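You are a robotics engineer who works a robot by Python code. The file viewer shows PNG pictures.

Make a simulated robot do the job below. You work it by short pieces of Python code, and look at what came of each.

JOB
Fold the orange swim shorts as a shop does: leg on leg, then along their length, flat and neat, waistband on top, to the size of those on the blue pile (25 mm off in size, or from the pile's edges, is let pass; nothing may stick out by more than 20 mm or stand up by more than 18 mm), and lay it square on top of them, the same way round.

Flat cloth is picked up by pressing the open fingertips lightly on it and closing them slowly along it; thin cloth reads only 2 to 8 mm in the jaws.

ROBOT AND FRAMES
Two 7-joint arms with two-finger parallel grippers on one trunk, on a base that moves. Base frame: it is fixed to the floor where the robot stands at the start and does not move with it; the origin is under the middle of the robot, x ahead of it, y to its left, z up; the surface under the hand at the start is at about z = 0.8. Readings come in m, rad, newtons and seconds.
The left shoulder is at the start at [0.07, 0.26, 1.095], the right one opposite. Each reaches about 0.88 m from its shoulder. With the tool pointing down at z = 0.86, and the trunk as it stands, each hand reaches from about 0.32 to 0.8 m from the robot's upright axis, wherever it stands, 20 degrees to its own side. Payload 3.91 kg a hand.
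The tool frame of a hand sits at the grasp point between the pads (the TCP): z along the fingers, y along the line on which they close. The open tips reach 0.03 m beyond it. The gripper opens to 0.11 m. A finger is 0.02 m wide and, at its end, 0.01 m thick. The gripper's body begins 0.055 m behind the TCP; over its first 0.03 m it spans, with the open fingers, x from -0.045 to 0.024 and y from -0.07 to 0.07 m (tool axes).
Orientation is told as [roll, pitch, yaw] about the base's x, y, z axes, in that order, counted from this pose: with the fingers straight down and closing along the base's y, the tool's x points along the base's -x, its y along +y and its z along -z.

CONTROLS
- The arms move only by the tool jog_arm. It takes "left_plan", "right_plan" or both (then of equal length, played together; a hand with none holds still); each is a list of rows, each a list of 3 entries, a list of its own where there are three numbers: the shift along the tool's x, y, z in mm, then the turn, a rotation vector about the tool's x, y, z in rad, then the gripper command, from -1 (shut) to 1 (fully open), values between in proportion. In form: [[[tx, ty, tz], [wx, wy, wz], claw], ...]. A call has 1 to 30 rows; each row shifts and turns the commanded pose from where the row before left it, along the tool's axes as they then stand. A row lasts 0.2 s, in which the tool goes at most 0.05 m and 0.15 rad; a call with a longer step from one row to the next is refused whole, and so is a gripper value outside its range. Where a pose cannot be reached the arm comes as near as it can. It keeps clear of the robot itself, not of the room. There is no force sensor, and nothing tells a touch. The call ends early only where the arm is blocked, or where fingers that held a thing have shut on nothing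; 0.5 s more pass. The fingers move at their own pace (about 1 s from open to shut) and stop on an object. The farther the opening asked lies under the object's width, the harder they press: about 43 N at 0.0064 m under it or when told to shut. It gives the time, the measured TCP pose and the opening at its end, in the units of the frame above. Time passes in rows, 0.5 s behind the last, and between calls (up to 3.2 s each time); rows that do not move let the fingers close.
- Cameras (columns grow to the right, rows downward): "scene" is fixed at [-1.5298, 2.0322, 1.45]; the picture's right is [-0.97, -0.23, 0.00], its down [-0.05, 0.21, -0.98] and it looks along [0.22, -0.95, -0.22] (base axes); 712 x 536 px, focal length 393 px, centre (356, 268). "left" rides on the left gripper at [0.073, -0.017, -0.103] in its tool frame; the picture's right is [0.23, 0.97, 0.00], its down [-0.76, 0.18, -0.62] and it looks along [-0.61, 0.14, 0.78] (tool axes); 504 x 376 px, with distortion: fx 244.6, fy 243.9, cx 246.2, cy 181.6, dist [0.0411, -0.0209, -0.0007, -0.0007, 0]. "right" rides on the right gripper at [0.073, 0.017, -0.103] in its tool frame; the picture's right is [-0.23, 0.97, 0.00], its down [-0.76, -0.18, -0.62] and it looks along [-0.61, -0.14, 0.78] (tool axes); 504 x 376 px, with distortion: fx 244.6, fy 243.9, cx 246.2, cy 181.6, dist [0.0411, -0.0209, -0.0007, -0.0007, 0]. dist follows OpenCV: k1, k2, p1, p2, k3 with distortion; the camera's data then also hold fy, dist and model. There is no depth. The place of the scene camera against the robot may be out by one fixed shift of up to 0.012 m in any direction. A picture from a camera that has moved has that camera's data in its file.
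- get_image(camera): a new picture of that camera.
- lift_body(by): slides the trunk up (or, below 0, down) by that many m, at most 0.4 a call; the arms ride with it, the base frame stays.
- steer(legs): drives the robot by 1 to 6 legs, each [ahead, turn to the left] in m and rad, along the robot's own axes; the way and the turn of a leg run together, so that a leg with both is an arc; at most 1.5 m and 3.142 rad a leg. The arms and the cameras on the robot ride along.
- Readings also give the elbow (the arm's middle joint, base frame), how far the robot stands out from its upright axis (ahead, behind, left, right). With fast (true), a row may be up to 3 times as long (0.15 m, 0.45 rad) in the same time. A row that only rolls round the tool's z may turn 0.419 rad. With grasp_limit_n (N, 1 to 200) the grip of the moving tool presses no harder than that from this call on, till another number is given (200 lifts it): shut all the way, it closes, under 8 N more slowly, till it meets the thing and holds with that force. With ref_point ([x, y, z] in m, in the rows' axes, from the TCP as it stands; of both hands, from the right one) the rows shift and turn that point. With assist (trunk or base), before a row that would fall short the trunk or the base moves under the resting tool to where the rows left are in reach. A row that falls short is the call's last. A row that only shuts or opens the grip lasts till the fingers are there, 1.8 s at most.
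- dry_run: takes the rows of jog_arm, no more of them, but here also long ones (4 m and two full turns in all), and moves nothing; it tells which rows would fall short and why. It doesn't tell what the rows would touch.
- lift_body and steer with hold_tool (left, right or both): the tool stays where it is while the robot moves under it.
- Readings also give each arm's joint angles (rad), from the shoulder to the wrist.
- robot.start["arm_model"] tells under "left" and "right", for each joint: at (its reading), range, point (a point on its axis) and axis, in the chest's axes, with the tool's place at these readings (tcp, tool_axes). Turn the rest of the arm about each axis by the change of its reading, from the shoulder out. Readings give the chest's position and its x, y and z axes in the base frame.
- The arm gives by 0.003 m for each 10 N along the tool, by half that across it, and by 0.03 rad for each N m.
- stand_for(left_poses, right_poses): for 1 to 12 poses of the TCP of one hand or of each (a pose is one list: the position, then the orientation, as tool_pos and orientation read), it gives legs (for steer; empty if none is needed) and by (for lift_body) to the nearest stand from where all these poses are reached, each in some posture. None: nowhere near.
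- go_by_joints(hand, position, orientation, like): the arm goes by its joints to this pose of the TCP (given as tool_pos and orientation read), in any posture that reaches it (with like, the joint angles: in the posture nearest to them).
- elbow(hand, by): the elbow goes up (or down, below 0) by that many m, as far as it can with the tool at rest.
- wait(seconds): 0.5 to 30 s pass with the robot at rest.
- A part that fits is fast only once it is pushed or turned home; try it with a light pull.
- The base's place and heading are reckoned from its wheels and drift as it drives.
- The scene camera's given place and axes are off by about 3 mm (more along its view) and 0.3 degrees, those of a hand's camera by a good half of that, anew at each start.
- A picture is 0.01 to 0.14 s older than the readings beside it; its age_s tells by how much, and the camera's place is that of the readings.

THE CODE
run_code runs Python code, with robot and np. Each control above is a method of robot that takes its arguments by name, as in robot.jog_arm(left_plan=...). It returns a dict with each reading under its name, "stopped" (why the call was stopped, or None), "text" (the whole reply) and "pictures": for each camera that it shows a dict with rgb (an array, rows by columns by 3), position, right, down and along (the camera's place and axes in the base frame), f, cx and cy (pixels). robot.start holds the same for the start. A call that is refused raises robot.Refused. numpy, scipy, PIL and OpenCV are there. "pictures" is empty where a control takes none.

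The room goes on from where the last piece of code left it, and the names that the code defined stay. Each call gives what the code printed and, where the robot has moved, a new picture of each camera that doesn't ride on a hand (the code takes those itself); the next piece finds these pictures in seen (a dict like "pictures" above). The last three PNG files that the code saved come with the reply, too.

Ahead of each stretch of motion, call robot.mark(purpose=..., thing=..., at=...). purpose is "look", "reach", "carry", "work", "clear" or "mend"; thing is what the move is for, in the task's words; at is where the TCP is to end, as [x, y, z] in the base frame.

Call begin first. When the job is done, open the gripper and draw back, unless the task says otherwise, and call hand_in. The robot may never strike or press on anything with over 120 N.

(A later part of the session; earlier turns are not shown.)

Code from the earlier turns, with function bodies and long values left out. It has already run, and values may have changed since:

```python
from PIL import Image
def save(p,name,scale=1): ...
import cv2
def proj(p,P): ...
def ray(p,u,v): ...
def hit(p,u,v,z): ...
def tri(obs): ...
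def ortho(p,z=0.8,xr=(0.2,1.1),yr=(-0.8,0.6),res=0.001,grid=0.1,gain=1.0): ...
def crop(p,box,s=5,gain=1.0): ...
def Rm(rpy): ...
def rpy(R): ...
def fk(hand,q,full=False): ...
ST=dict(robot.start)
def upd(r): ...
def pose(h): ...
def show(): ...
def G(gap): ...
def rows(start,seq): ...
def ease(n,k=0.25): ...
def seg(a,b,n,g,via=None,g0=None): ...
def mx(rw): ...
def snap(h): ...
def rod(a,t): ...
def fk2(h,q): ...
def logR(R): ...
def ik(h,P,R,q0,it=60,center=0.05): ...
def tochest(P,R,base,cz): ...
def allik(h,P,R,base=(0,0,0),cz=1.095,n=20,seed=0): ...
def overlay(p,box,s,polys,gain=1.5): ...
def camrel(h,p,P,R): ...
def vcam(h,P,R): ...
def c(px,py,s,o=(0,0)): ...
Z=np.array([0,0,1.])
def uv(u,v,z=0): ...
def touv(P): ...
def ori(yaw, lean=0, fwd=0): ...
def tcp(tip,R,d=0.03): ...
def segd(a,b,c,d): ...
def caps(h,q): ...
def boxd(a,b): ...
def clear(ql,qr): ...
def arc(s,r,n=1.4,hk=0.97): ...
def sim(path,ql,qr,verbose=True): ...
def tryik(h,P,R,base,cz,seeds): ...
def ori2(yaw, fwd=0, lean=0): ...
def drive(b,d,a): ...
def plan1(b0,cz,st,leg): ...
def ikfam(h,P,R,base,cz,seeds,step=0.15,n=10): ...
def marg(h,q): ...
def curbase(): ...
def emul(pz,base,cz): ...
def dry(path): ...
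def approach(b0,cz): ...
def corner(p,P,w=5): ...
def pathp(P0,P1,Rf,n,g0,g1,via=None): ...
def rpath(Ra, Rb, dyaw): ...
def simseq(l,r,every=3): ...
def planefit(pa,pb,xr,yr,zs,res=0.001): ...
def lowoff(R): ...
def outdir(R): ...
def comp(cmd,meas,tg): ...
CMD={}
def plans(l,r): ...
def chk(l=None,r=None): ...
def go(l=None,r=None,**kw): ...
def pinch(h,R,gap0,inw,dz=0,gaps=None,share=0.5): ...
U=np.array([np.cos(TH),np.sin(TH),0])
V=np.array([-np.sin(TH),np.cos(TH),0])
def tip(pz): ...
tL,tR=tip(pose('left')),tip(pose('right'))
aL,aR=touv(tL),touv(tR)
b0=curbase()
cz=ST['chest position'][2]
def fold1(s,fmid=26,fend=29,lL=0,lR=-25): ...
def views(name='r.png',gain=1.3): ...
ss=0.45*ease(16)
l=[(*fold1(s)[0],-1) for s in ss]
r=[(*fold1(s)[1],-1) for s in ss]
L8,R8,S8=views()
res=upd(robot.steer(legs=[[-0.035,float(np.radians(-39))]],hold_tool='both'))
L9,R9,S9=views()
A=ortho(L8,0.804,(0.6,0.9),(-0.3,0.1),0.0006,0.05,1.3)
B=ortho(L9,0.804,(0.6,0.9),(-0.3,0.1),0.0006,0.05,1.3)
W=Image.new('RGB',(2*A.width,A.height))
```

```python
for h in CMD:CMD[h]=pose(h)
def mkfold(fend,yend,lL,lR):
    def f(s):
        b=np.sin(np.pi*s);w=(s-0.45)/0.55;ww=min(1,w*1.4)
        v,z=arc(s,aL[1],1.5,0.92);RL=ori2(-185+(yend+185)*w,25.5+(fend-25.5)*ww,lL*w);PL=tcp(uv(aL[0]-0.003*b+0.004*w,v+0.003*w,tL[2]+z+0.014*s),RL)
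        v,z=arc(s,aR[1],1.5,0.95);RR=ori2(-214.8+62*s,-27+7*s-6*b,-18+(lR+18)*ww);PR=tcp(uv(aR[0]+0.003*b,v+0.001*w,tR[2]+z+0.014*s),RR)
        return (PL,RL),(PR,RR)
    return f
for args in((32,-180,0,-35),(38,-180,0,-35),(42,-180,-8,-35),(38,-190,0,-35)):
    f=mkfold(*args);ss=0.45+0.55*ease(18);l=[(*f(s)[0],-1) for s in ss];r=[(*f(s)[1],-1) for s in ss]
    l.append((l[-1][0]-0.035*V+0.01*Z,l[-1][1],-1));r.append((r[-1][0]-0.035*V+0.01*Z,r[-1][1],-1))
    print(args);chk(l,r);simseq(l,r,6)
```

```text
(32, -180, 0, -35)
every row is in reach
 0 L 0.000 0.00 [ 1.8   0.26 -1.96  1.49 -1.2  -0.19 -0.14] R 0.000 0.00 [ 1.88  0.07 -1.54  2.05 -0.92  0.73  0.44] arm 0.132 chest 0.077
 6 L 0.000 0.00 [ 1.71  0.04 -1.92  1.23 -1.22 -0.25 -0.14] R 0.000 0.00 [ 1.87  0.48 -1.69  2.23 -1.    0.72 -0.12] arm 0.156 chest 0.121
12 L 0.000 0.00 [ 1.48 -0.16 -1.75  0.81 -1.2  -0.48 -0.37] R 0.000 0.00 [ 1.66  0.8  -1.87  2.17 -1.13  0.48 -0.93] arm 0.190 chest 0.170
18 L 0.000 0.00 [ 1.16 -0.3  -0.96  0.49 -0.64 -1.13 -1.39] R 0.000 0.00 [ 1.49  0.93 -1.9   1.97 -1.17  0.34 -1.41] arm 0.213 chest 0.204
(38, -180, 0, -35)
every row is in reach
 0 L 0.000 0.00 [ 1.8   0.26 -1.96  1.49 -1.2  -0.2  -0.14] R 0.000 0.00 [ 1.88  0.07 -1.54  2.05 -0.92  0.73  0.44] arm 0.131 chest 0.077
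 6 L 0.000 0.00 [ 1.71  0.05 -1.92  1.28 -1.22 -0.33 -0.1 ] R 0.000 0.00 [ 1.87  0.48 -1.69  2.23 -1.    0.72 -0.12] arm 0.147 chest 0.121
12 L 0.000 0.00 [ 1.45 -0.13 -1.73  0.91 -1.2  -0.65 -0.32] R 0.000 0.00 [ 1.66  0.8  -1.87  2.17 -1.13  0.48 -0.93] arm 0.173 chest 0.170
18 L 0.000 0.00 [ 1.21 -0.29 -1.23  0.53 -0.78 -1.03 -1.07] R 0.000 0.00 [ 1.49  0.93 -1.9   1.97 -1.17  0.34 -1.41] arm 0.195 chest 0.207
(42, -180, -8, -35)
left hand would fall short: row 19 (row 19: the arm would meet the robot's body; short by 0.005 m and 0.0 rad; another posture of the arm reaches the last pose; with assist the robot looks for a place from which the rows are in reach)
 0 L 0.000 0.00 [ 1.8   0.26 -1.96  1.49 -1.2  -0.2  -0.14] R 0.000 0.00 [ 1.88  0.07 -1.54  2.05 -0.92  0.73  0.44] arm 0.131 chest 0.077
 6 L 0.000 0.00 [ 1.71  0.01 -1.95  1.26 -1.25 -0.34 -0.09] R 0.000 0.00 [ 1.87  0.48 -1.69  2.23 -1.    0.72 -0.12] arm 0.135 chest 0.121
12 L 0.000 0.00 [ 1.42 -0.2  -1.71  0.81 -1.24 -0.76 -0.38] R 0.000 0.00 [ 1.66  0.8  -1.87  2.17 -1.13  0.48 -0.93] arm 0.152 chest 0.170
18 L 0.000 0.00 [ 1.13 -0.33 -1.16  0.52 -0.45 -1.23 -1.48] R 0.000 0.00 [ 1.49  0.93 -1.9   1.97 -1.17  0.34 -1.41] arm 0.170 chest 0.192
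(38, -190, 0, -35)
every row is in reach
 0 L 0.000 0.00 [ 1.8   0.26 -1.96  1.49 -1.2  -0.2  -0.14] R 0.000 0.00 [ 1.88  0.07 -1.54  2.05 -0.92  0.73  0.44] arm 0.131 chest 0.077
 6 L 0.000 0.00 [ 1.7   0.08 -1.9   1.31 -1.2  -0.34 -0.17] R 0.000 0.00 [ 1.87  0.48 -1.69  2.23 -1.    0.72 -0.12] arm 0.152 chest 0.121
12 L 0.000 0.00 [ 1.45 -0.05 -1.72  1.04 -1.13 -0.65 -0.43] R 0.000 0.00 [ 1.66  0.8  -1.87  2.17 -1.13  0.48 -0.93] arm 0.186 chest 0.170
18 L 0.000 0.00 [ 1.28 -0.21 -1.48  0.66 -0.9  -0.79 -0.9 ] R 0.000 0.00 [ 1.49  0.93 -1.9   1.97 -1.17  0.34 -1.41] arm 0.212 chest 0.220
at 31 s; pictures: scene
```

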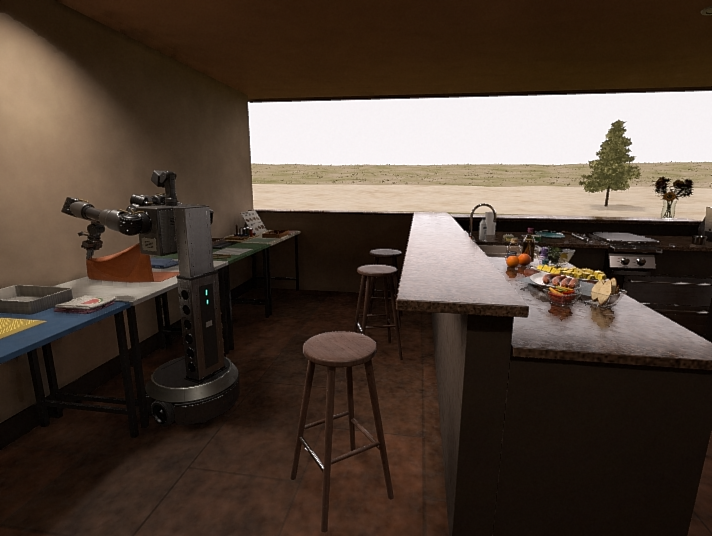

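```python
def f2(s):
    b=np.sin(np.pi*s);w=(s-0.45)/0.55;ww=min(1,w*1.3);n=1.45+0.2*min(1,2*w)
    v,z=arc(s,aL[1],n,0.92);RL=ori2(-185+7*w,25.5+(35-25.5)*ww,0);PL=tcp(uv(aL[0]-0.003*b+0.004*w,v+0.003*w,tL[2]+z+0.012*s*(1-0.3*w*b)),RL)
    v,z=arc(s,aR[1],n,0.95);RR=ori2(-187+27*w,-27+9*s-6*b,-18-22*ww);PR=tcp(uv(aR[0]+0.003*b,v+0.001*w,tR[2]+z+0.012*s),RR)
    return (PL,RL),(PR,RR)
ss=0.45+0.51*ease(18);l=[(*f2(s)[0],-1) for s in ss];r=[(*f2(s)[1],-1) for s in ss]
print([mx(v) for v in plans(l,r).values()],tip(l[-1][:2]),tip(r[-1][:2]))
if chk(l,r):
    robot.mark(purpose='work',thing='fold the left leg of the orange swim shorts onto the right',at=r[-1][0].tolist())
    go(l,r);show();L10,R10,S10=views()
    A=ortho(L10,0.806,(0.6,0.85),(-0.3,0.05),0.0005,0.05,1.3);B=ortho(R10,0.806,(0.15,0.4),(-0.42,-0.07),0.0005,0.05,1.3)
    W=Image.new('RGB',(2*A.width,A.height));W.paste(A,(0,0));W.paste(B,(A.width,0));W.save('o.png')
```

```text
[(np.float64(16.22095401016845), np.float64(0.0155765882015286)), (np.float64(30.56566249895461), np.float64(0.04773941558083844))] [ 0.735 -0.149  0.835] [ 0.302 -0.311  0.851]
every row is in reach
left meas-cmd mm [-0.043  0.065 -0.34 ] rot [0.003 0.    0.003]
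right meas-cmd mm [ 0.178 -0.15   0.185] rot [-0.002  0.001  0.   ]
left [0.7174, -0.1503, 0.8593] [-0.004, 0.611, -3.04] gap 0.0046 q [1.464, -0.325, -2.08, 0.616, -1.066, -0.279, -0.225] el [0.46, 0.027, 1.158]
right [0.3125, -0.3264, 0.875] [-0.658, -0.065, -2.616] gap 0.0038 q [1.443, 0.929, -1.817, 2.005, -1.129, 0.428, -1.216] el [0.222, -0.596, 1.171]
base [0.0291, 0.0033, -0.215] chest [0.0287, 0.0039, 1.2103] t 34.9 stopped None
at 36 s; pictures: scene, r.png, s.png, o.png
```

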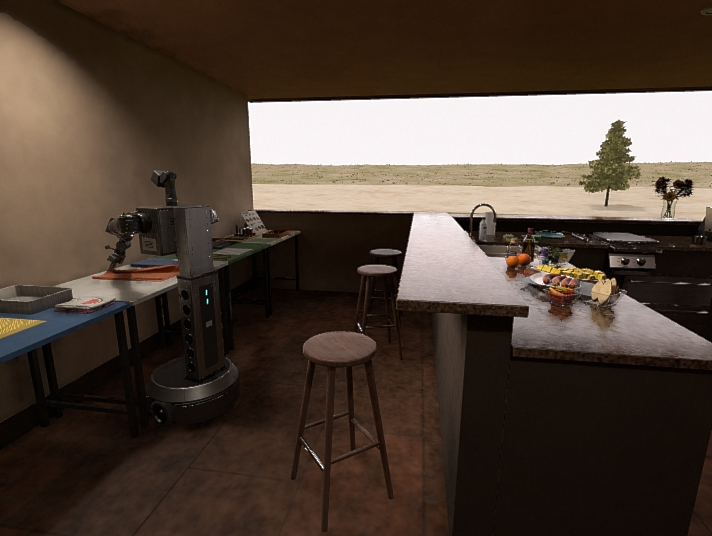

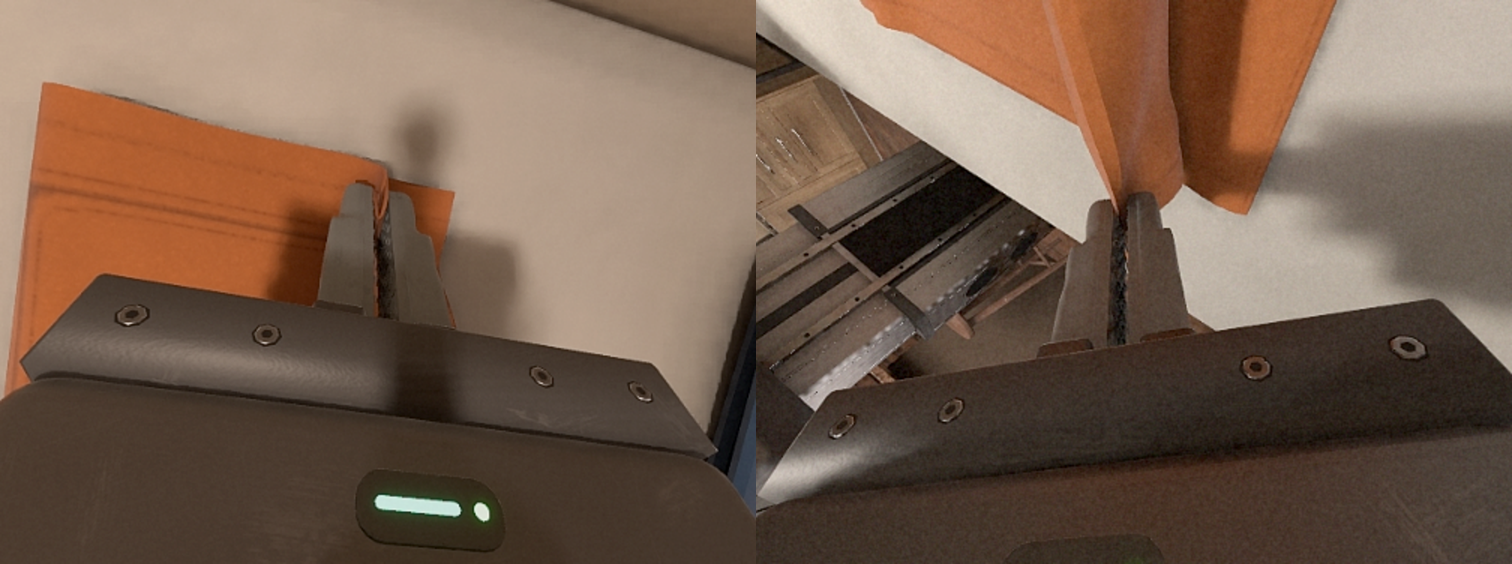

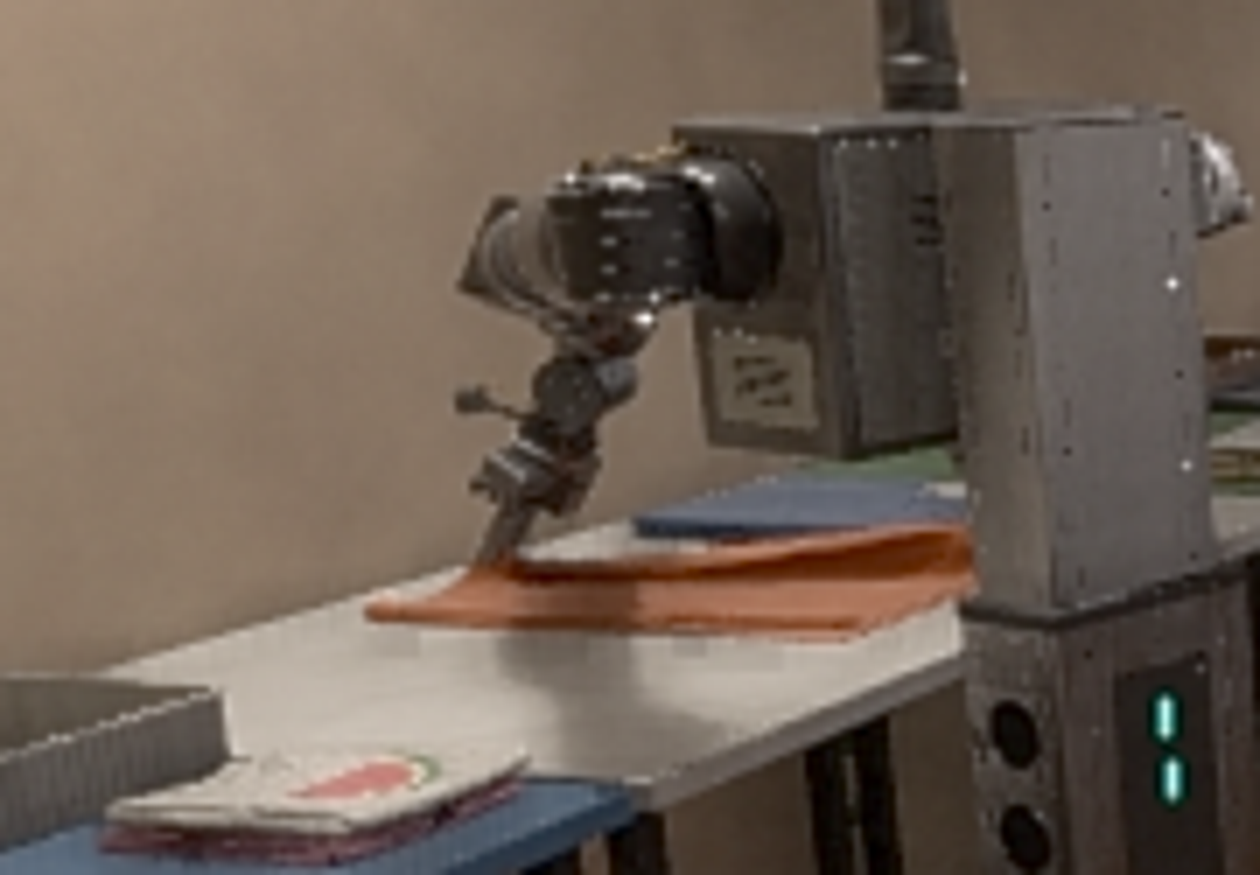

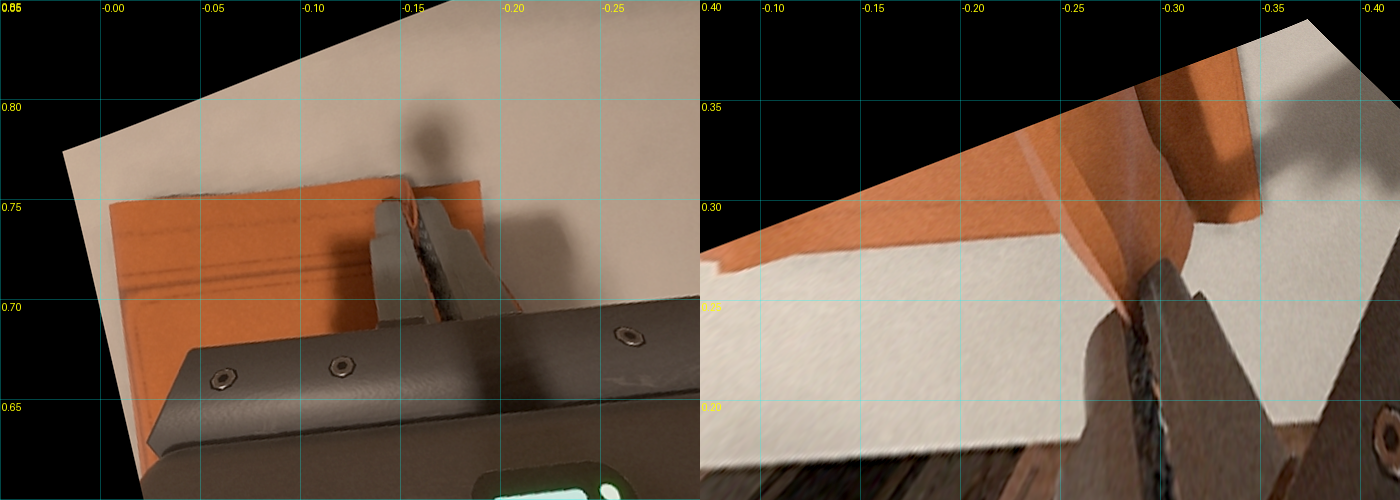

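```python
RLe=ori2(-178,35,0);RRe=ori2(-172,-18,-40)
tLe=np.array([0.734,-0.152,0.820]);tRe=np.array([0.307,-0.316,0.821])
l=seg(CMD['left'],(tcp(tLe,RLe),RLe),4,-1);r=seg(CMD['right'],(tcp(tRe,RRe),RRe),4,-1)
def release(t0,Rf,gap,dirv,n,shift,rise):
    # the inner finger's tip stays (moved outward by shift) while the outer one swings out
    out=[]
    for i in range(1,n+1):
        s=i/n;R=Rf(s);g=0.005+(gap-0.005)*s;o=R[:,1]*np.sign(R[:,1]@dirv)
        out.append((tcp(t0+o*(g-0.005)/2+dirv*shift*s+Z*rise*s,R),R,G(max(g,0.014))))
    return out
l+=release(tLe,lambda s:ori2(-178,35+2*s,0),0.055,-V,7,0.002,0.004)
r+=release(tRe,lambda s:ori2(-172-8*s,-18+8*s,-40*(1-s)**1.5),0.06,-V,7,0.008,0.004)
for P,R,g in r:
    gg=(g+1)*0.055;o=R[:,1]*np.sign(-R[:,1]@V);print(tip((P,R))+o*(gg/2+0.01),(P-0.055*R[:,2]+0.07*o)[2]-0.045*abs(R[2,0]))
print([mx(v) for v in plans(l,r).values()])
if chk(l,r):
    robot.mark(purpose='work',thing='lay the left leg of the orange swim shorts on the right',at=r[-1][0].tolist())
    go(l,r);show();L11,R11,S11=views()
```

```text
[ 0.306 -0.319  0.839] 0.8649023906078279
[ 0.307 -0.321  0.83 ] 0.8531277381552314
[ 0.308 -0.322  0.821] 0.8414413496005926
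[ 0.309 -0.323  0.815] 0.8338955832597481
[ 0.311 -0.335  0.811] 0.8452914708242818
[ 0.312 -0.344  0.811] 0.8566951285937371
[ 0.313 -0.353  0.812] 0.8677802895481329
[ 0.313 -0.363  0.815] 0.8782174583952045
[ 0.313 -0.373  0.818] 0.8876493042635566
[ 0.313 -0.382  0.822] 0.8955964441536509
[ 0.313 -0.391  0.825] 0.9008944910110257
[(np.float64(4.691824058934862), np.float64(0.00499)), (np.float64(9.753286266689807), np.float64(0.14429979383214656))]
every row is in reach
left meas-cmd mm [ 0.852 -0.475  0.141] rot [ 0.002 -0.     0.001]
right meas-cmd mm [ 0.343 -0.891  0.556] rot [0.002 0.004 0.003]
left [0.7198, -0.1813, 0.8481] [-0.002, 0.646, -3.032] gap 0.0548 q [1.297, -0.412, -1.532, 0.253, -0.895, -0.703, -0.822] el [0.429, -0.001, 1.121]
right [0.3152, -0.3519, 0.8551] [-0.002, -0.178, -3.063] gap 0.0605 q [1.606, 0.716, -2.037, 2.229, -1.264, -0.079, -0.393] el [0.29, -0.552, 1.207]
base [0.0291, 0.0033, -0.215] chest [0.0286, 0.0037, 1.2106] t 38.3 stopped None
at 38 s; pictures: scene, r.png, s.png
```

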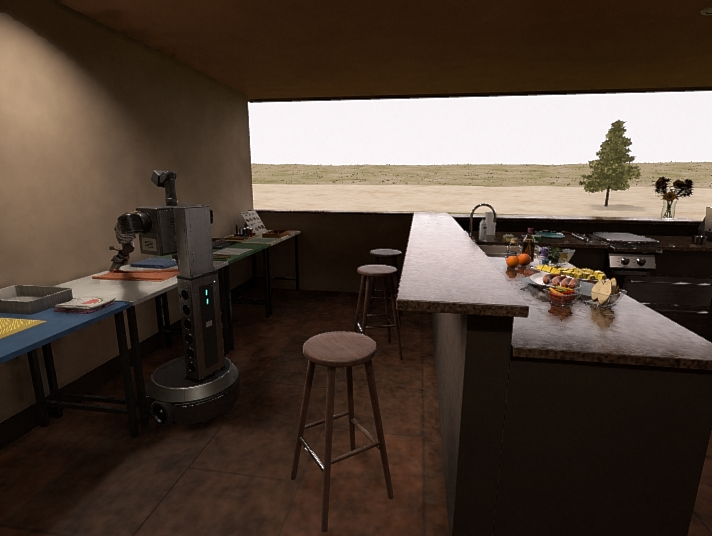

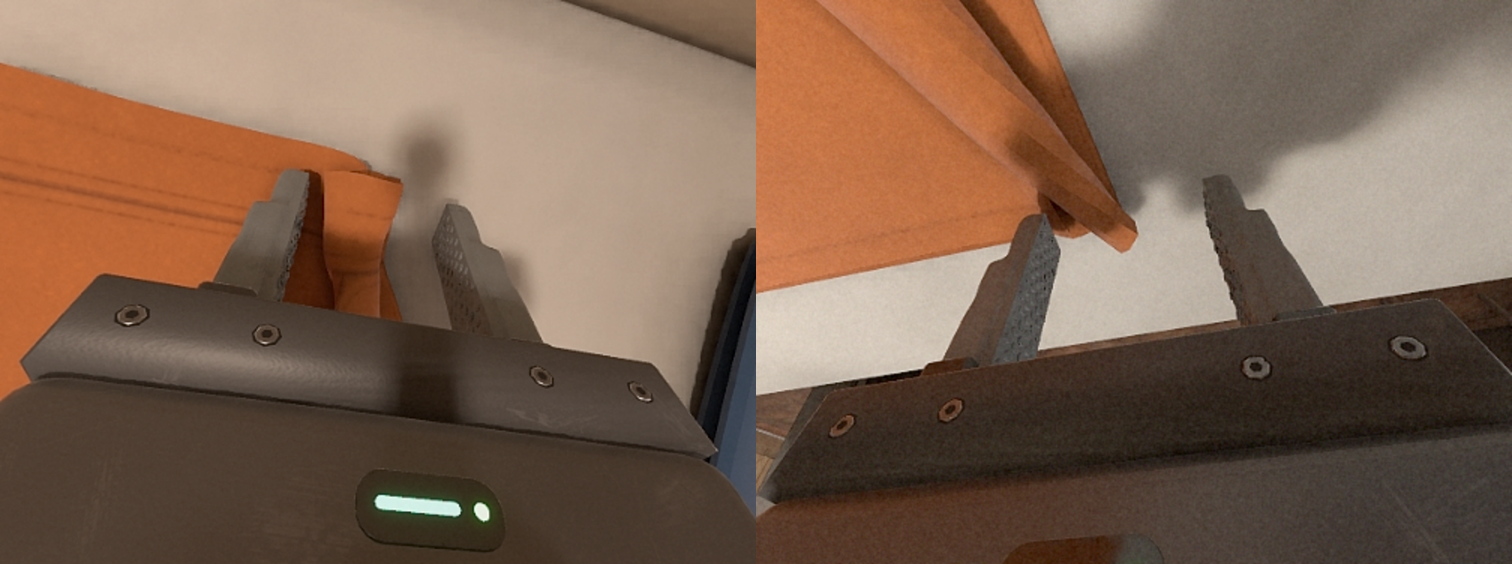

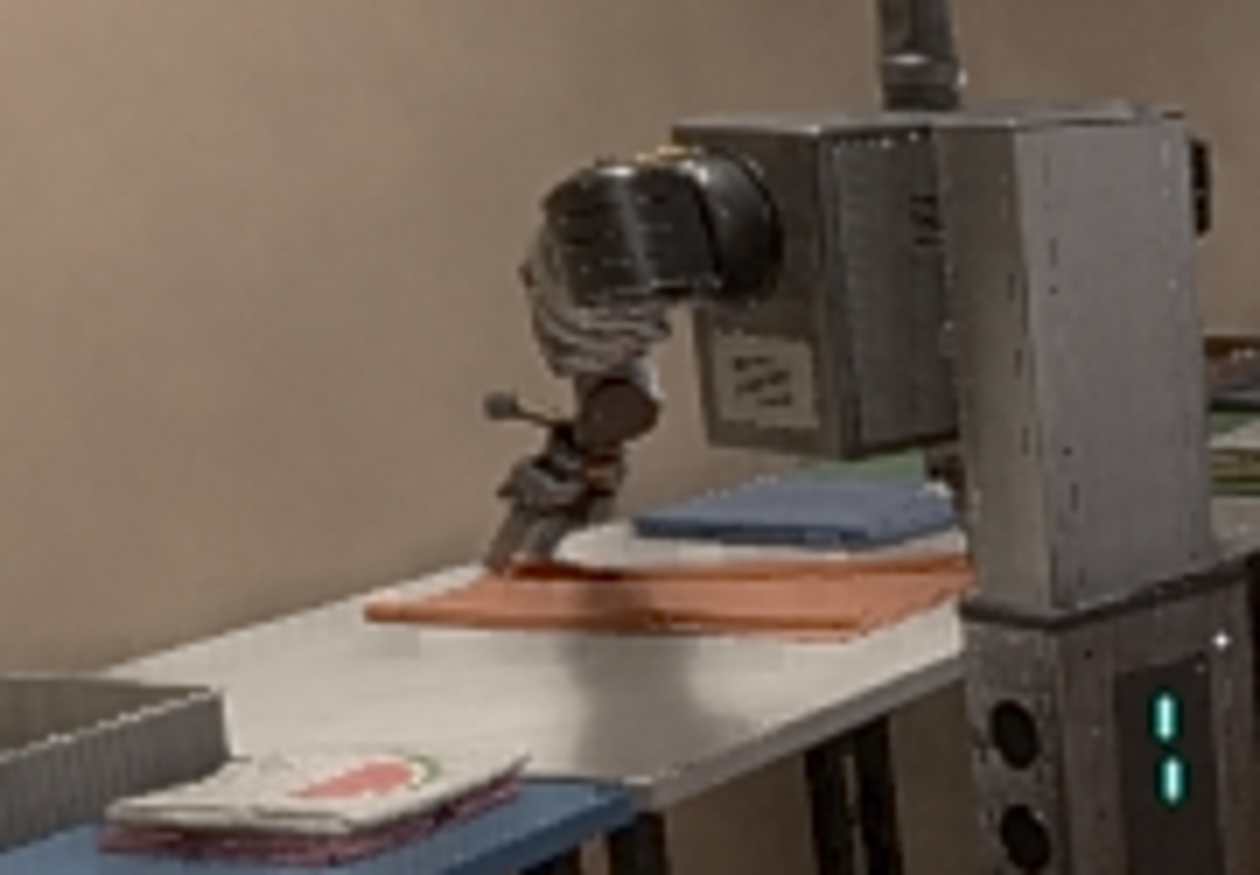

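```python
crop(L11,(150,70,350,230),6,1.5).save('l.png');crop(R11,(20,0,320,200),4,1.3).save('r.png')
A=ortho(L11,0.812,(0.6,0.85),(-0.3,0.05),0.0005,0.05,1.3);B=ortho(R11,0.812,(0.2,0.45),(-0.42,-0.07),0.0005,0.05,1.3)
W=Image.new('RGB',(2*A.width,A.height));W.paste(A,(0,0));W.paste(B,(A.width,0));W.save('o.png')
```

```text
at 38 s; pictures: l.png, r.png, o.png
```

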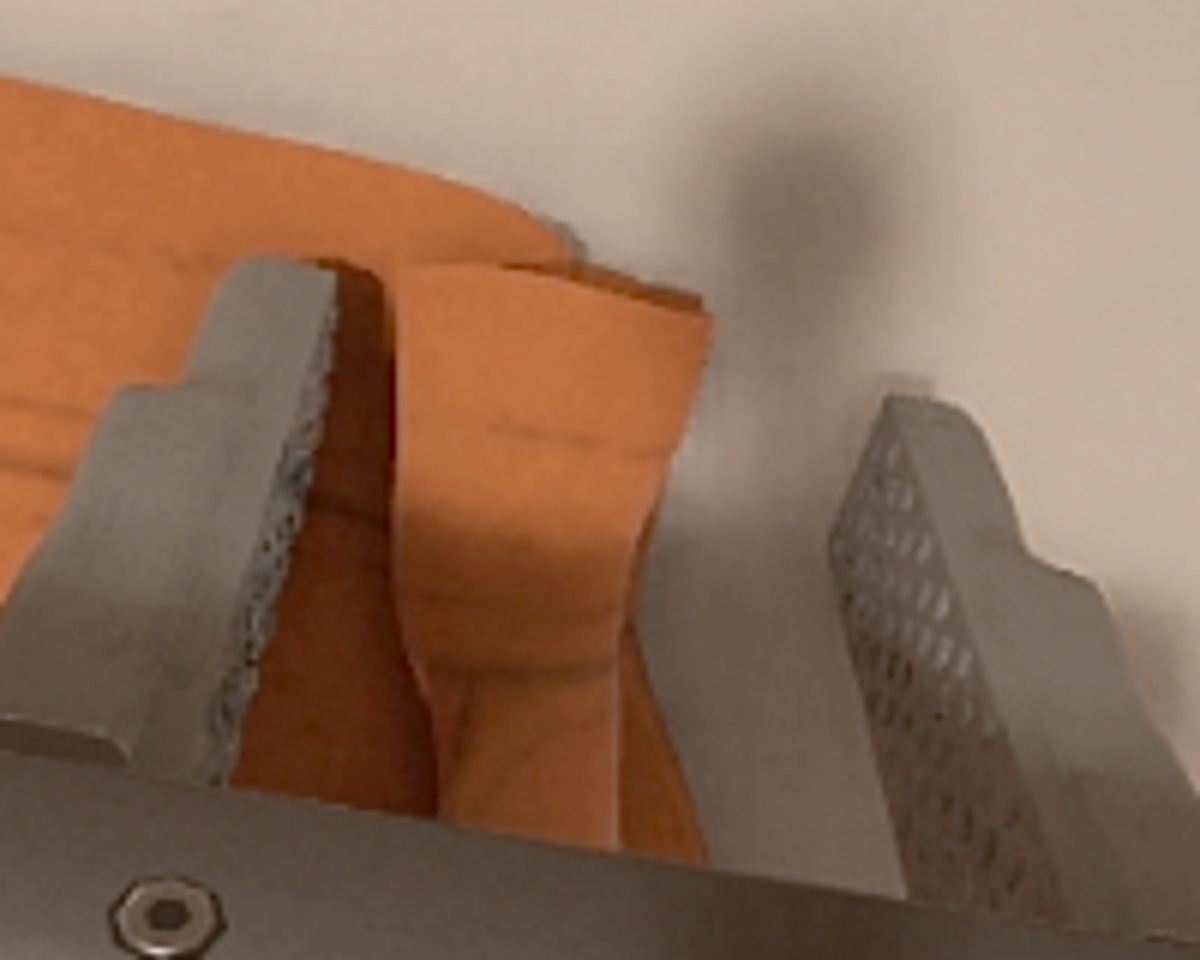

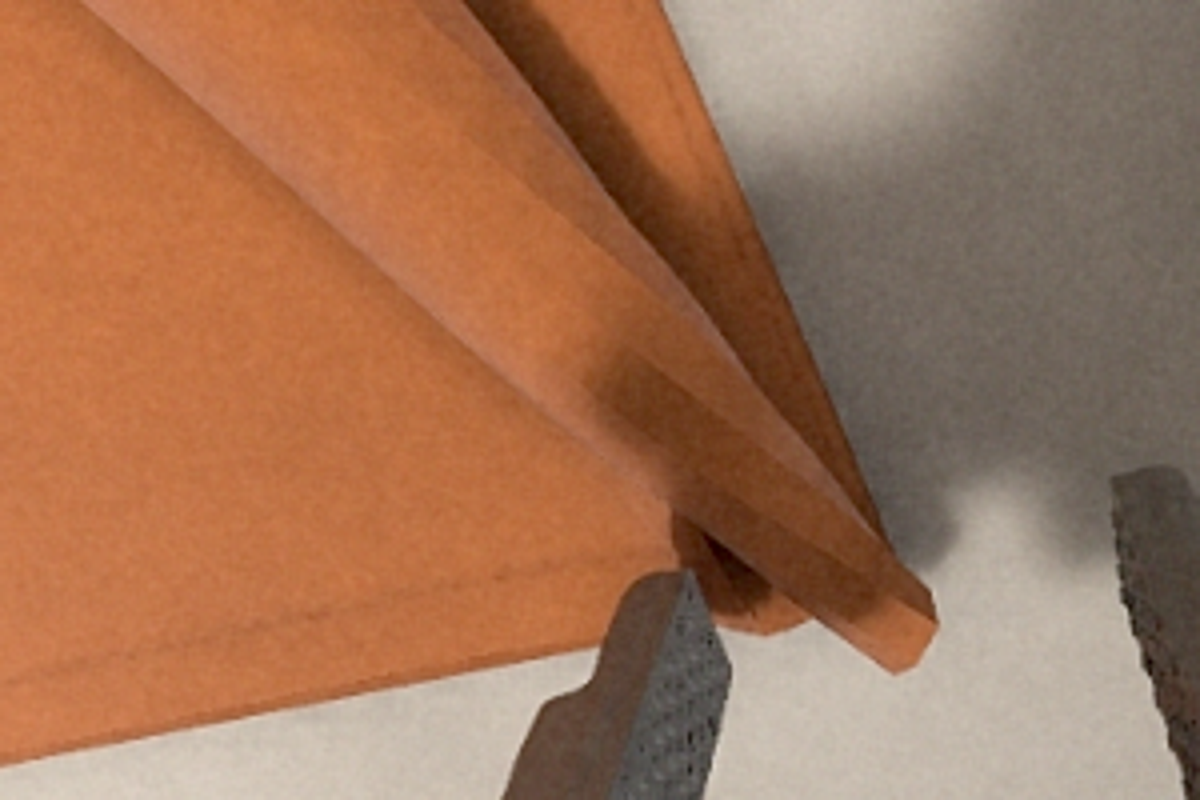

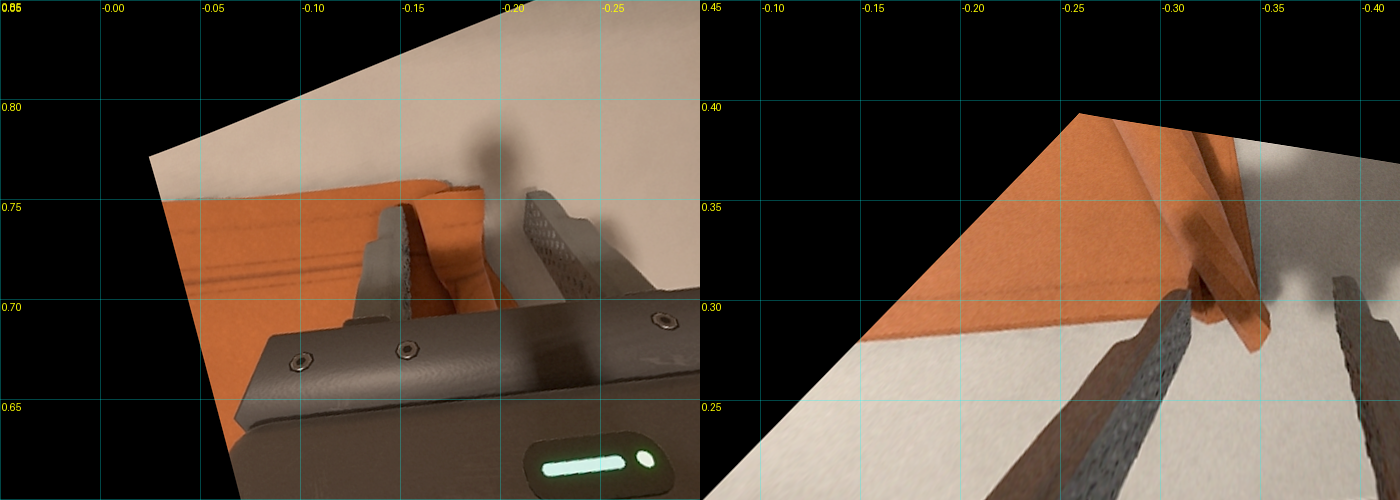

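```python
RLv=ori2(-90,0,0);RLv=rod(U,-np.radians(8))@RLv;PLv=uv(0.06,-0.02,1.07)
RRv=ori2(-180,0,0);PRv=uv(0.0,-0.24,0.97)
l=pathp(CMD['left'][0],PLv,lambda s:rpath(CMD['left'][1],RLv,np.radians(88))(max(0,(s-0.12)/0.88)),16,G(0.055),G(0.055),via=CMD['left'][0]+[-0.05,0.01,0.17])
r=pathp(CMD['right'][0],PRv,rpath(CMD['right'][1],RRv,0),16,G(0.06),1,via=CMD['right'][0]+[0,0,0.12])
print([mx(v) for v in plans(l,r).values()]);simseq(l,r,5)
outl=[uv(u,v,0.81) for u,v in[(0.29,0),(0.29,-0.195),(0.25,-0.195),(0.1,-0.273),(0.015,-0.297),(-0.194,-0.324),(-0.19,-0.03),(0,0),(0.29,0)]]
p=vcam('left',PLv,RLv);p['rgb']=L11['rgb'];overlay(p,(0,0,504,376),2,[(outl,'cyan')]).save('l.png');chk(l,r)
```

```text
[(np.float64(27.945775512588657), np.float64(0.14294022421977656)), (np.float64(21.898977738698214), np.float64(0.01273))]
 0 L 0.000 0.00 [ 1.2  -0.27 -1.2   0.55 -0.82 -1.07 -1.03] R 0.000 0.00 [ 1.64  0.71 -2.07  2.25 -1.24 -0.08 -0.37] arm 0.196 chest 0.201
 5 L 0.000 0.00 [ 1.32 -0.38 -0.52  0.4  -1.33 -1.57 -0.56] R 0.000 0.00 [ 1.83  0.68 -2.06  2.33 -1.23  0.04 -0.28] arm 0.190 chest 0.191
10 L 0.055 0.04 [ 1.51 -0.37  0.28  0.05 -1.45 -1.99  0.04] R 0.000 0.00 [ 1.92  0.55 -2.02  2.2  -1.2   0.14 -0.27] arm 0.164 chest 0.228
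15 L 0.165 0.12 [ 1.52 -0.31  0.5   0.05 -1.45 -1.99  0.46] R 0.000 0.00 [ 1.91  0.38 -2.01  1.94 -1.17  0.19 -0.34] arm 0.100 chest 0.237
left hand would fall short: row 8, 9, 10, 11, 12, 13, 14, 15, 16 (row 8: joint 2, 5 at its end (1 is at the shoulder); short by 0.017 m and 0.087 rad; another posture of the arm reaches the last pose; with assist the robot looks for a place from which the rows are in reach)
at 38 s; pictures: scene, l.png
```

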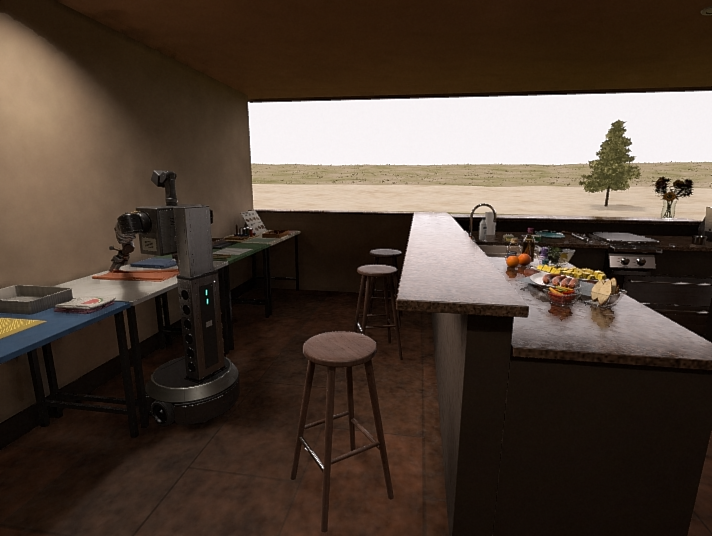

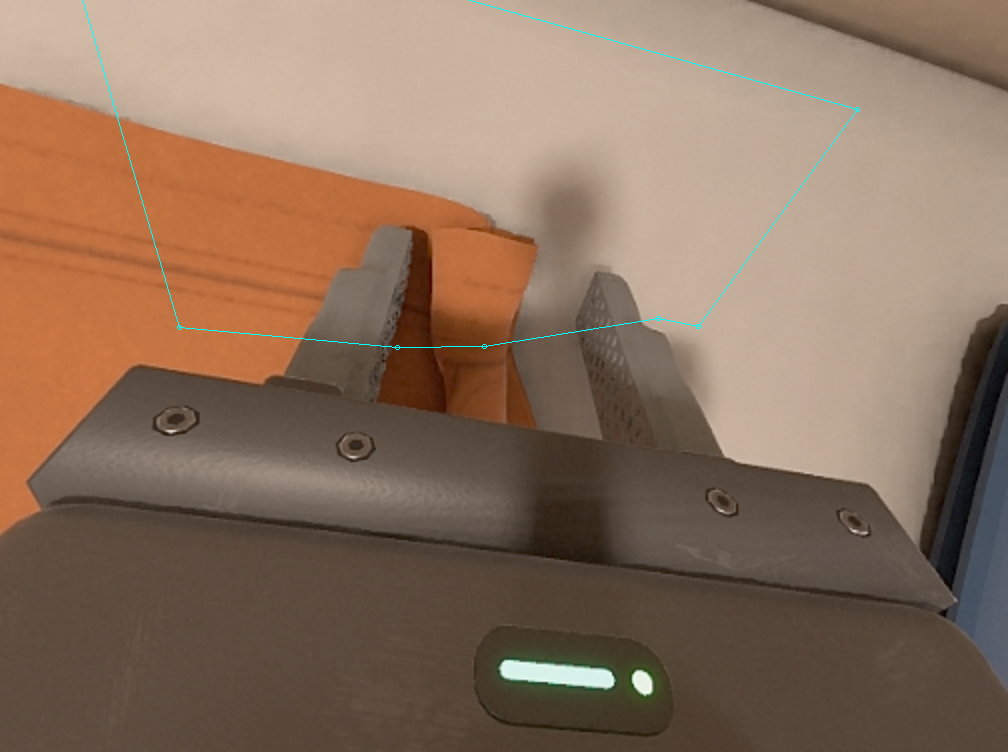

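```python
RLv=ori2(-90,0,0);PLv=uv(0.05,0.0,1.04)
RRv=ori2(-180,0,0);PRv=uv(0.11,-0.25,1.02)
l=pathp(CMD['left'][0],PLv,lambda s:rpath(CMD['left'][1],RLv,np.radians(88))(max(0,(s-0.25)/0.75)),19,G(0.055),G(0.055),via=CMD['left'][0]+[-0.11,0.03,0.13])
r=pathp(CMD['right'][0],PRv,rpath(CMD['right'][1],RRv,0),19,G(0.06),1,via=CMD['right'][0]+[0,0,0.15])
print([mx(v) for v in plans(l,r).values()]);simseq(l,r,4)
if chk(l,r):
    robot.mark(purpose='clear',thing='orange swim shorts, leg on leg',at=PLv.tolist())
    go(l,r);show();L12,R12,S12=views()
    A=ortho(L12,0.812,(0.2,0.85),(-0.42,0.08),0.0007,0.05,1.3);B=ortho(R12,0.812,(0.2,0.85),(-0.42,0.08),0.0007,0.05,1.3)
    W=Image.new('RGB',(2*A.width,A.height));W.paste(A,(0,0));W.paste(B,(A.width,0));W.save('o.png')
```

```text
[(np.float64(21.566801153624986), np.float64(0.13654520350418758)), (np.float64(30.157413748529564), np.float64(0.01073))]
 0 L 0.000 0.00 [ 1.2  -0.27 -1.21  0.55 -0.82 -1.06 -1.02] R 0.000 0.00 [ 1.64  0.71 -2.07  2.25 -1.24 -0.08 -0.37] arm 0.195 chest 0.201
 4 L 0.000 0.00 [ 1.04 -0.2  -0.8   0.99 -1.15 -1.54 -0.93] R 0.000 0.00 [ 1.8   0.7  -2.06  2.32 -1.24  0.03 -0.31] arm 0.165 chest 0.191
 8 L 0.041 0.01 [ 0.97 -0.38 -0.36  0.94 -0.95 -1.99 -0.97] R 0.000 0.00 [ 1.94  0.63 -2.04  2.23 -1.23  0.17 -0.32] arm 0.120 chest 0.175
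12 L 0.103 0.24 [ 0.8  -0.18 -0.68  1.39  0.25 -1.99 -1.46] R 0.000 0.00 [ 2.    0.49 -2.04  1.98 -1.21  0.29 -0.42] arm 0.105 chest 0.161
16 L 0.150 0.37 [ 0.46 -0.06 -0.54  1.89  0.25 -1.99 -1.04] R 0.000 0.00 [ 1.98  0.26 -2.07  1.54 -1.2   0.41 -0.61] arm 0.141 chest 0.139
18 L 0.158 0.38 [ 0.35 -0.02 -0.53  2.03  0.25 -1.99 -0.93] R 0.000 0.00 [ 1.96  0.2  -2.08  1.4  -1.21  0.45 -0.67] arm 0.181 chest 0.128
every row is in reach
left meas-cmd mm [-0.159 -1.049 -0.5  ] rot [ 0.004 -0.002 -0.   ]
right meas-cmd mm [ 0.565  0.549 -0.2  ] rot [-0.001  0.007  0.004]
left [0.5017, -0.0193, 1.0395] [0.002, 0.004, -1.496] gap 0.0548 q [2.056, 0.183, -1.93, 1.909, -1.168, 0.363, 2.002] el [0.492, 0.21, 1.377]
right [0.581, -0.2625, 1.0198] [0.0, -0.007, -3.063] gap 0.1094 q [1.969, 0.187, -2.101, 1.391, -1.197, 0.468, -0.679] el [0.377, -0.384, 1.342]
base [0.0291, 0.0033, -0.215] chest [0.0287, 0.0041, 1.2105] t 42.6 stopped None
at 43 s; pictures: scene, r.png, s.png, o.png
```

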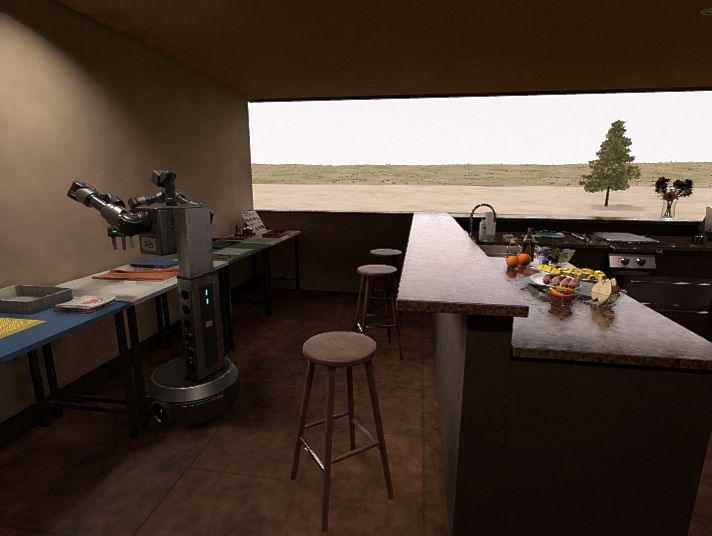

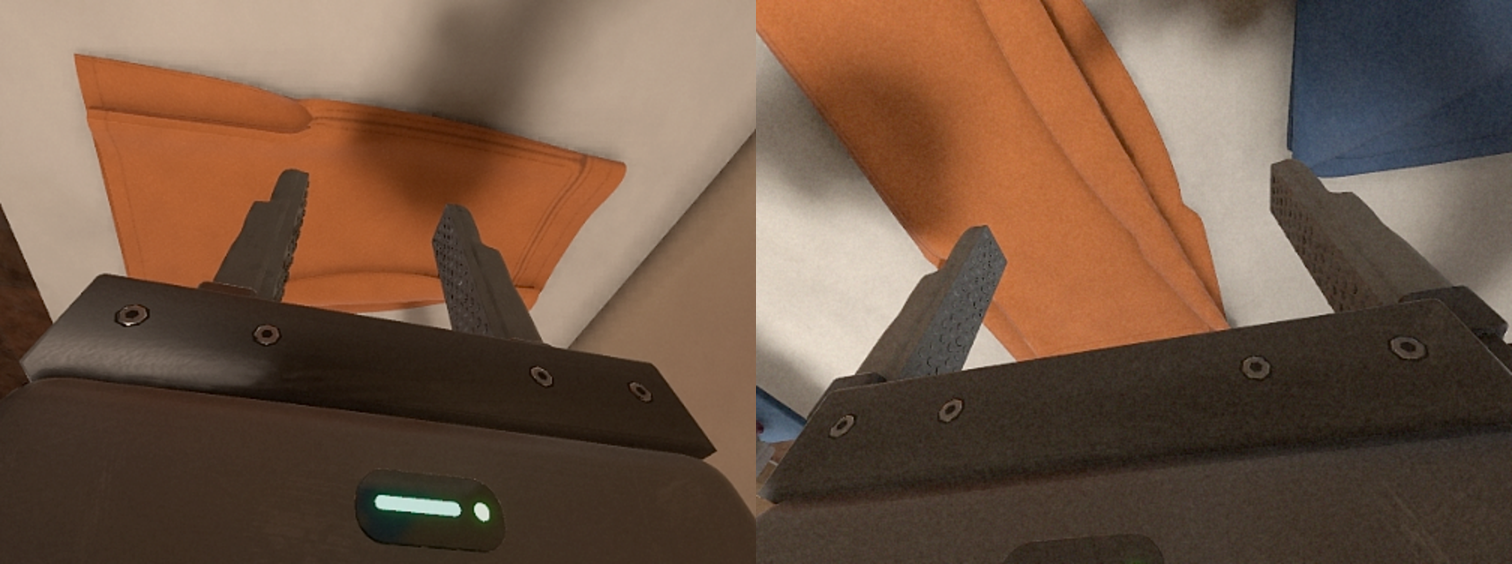

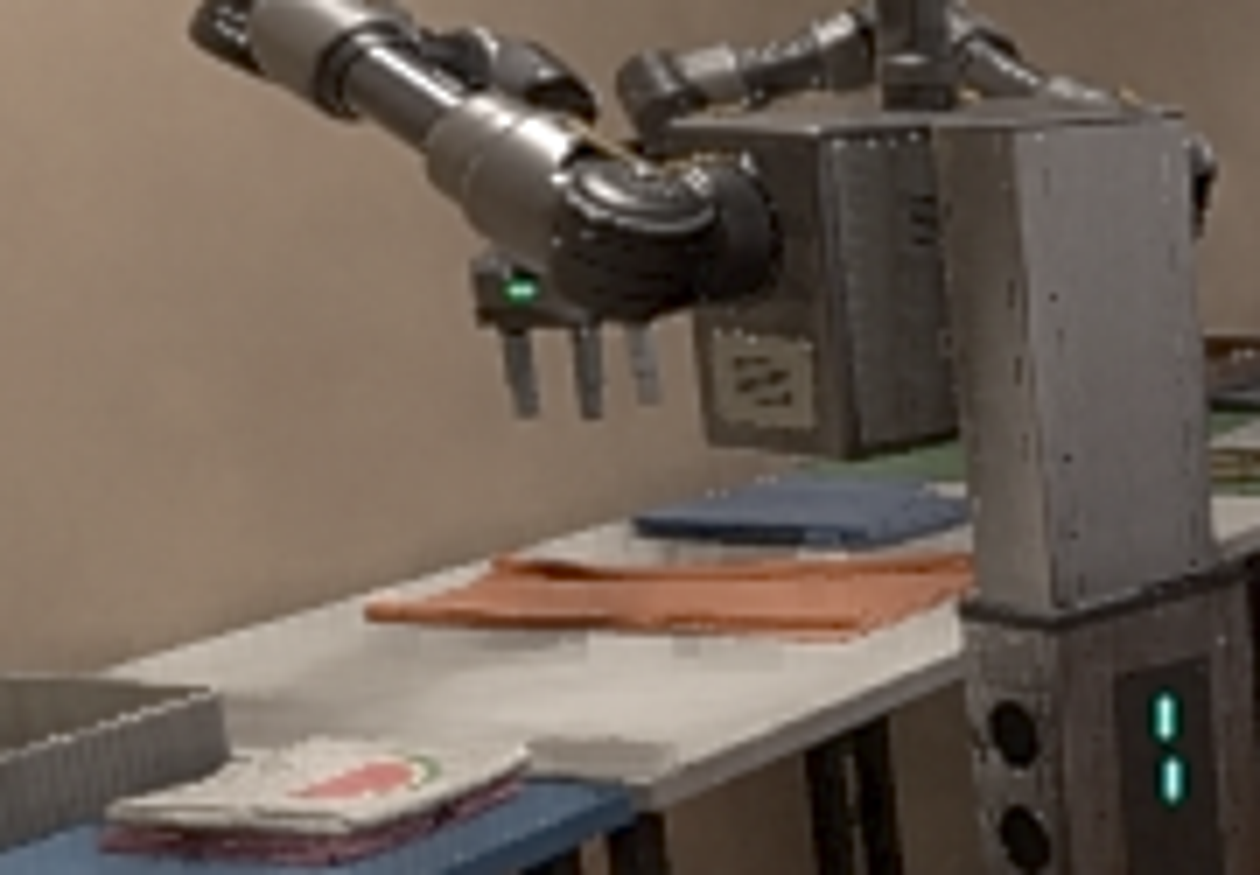

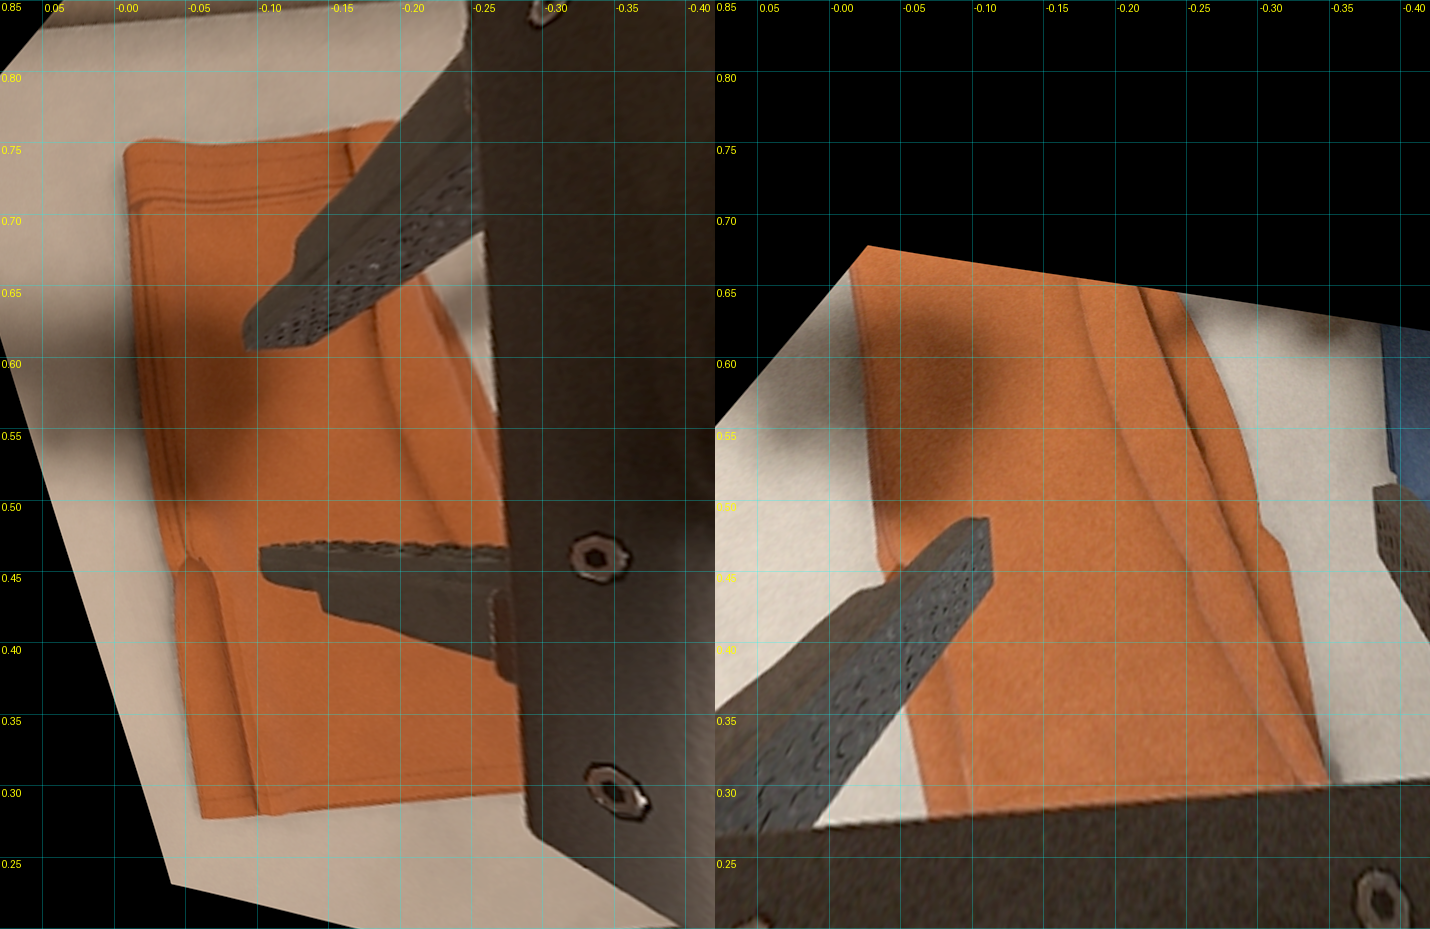

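```python
def enh(im,k=3.0):
    a=np.array(im).astype(np.float32);g=a[...,0];b=cv2.GaussianBlur(g,(0,0),25);g2=cv2.GaussianBlur(g,(0,0),1.5)
    return Image.fromarray(np.clip(128+k*255*(g2-b)/(b+20),0,255).astype(np.uint8))
A=ortho(L12,0.812,(0.25,0.55),(-0.17,0.0),0.0003,0.05,1.2);B=enh(ortho(L12,0.812,(0.25,0.55),(-0.17,0.0),0.0003,0,1.2))
W=Image.new('RGB',(2*A.width,A.height));W.paste(A,(0,0));W.paste(B,(A.width,0));W.save('l.png')
A=ortho(R12,0.818,(0.28,0.68),(-0.37,-0.14),0.0004,0.05,1.2);B=enh(ortho(R12,0.818,(0.28,0.68),(-0.37,-0.14),0.0004,0,1.2))
W=Image.new('RGB',(2*A.width,A.height));W.paste(A,(0,0));W.paste(B,(A.width,0));W.save('r.png')
crop(L12,(30,20,440,220),3,1.3).save('o.png')
```

```text
at 43 s; pictures: l.png, r.png, o.png
```

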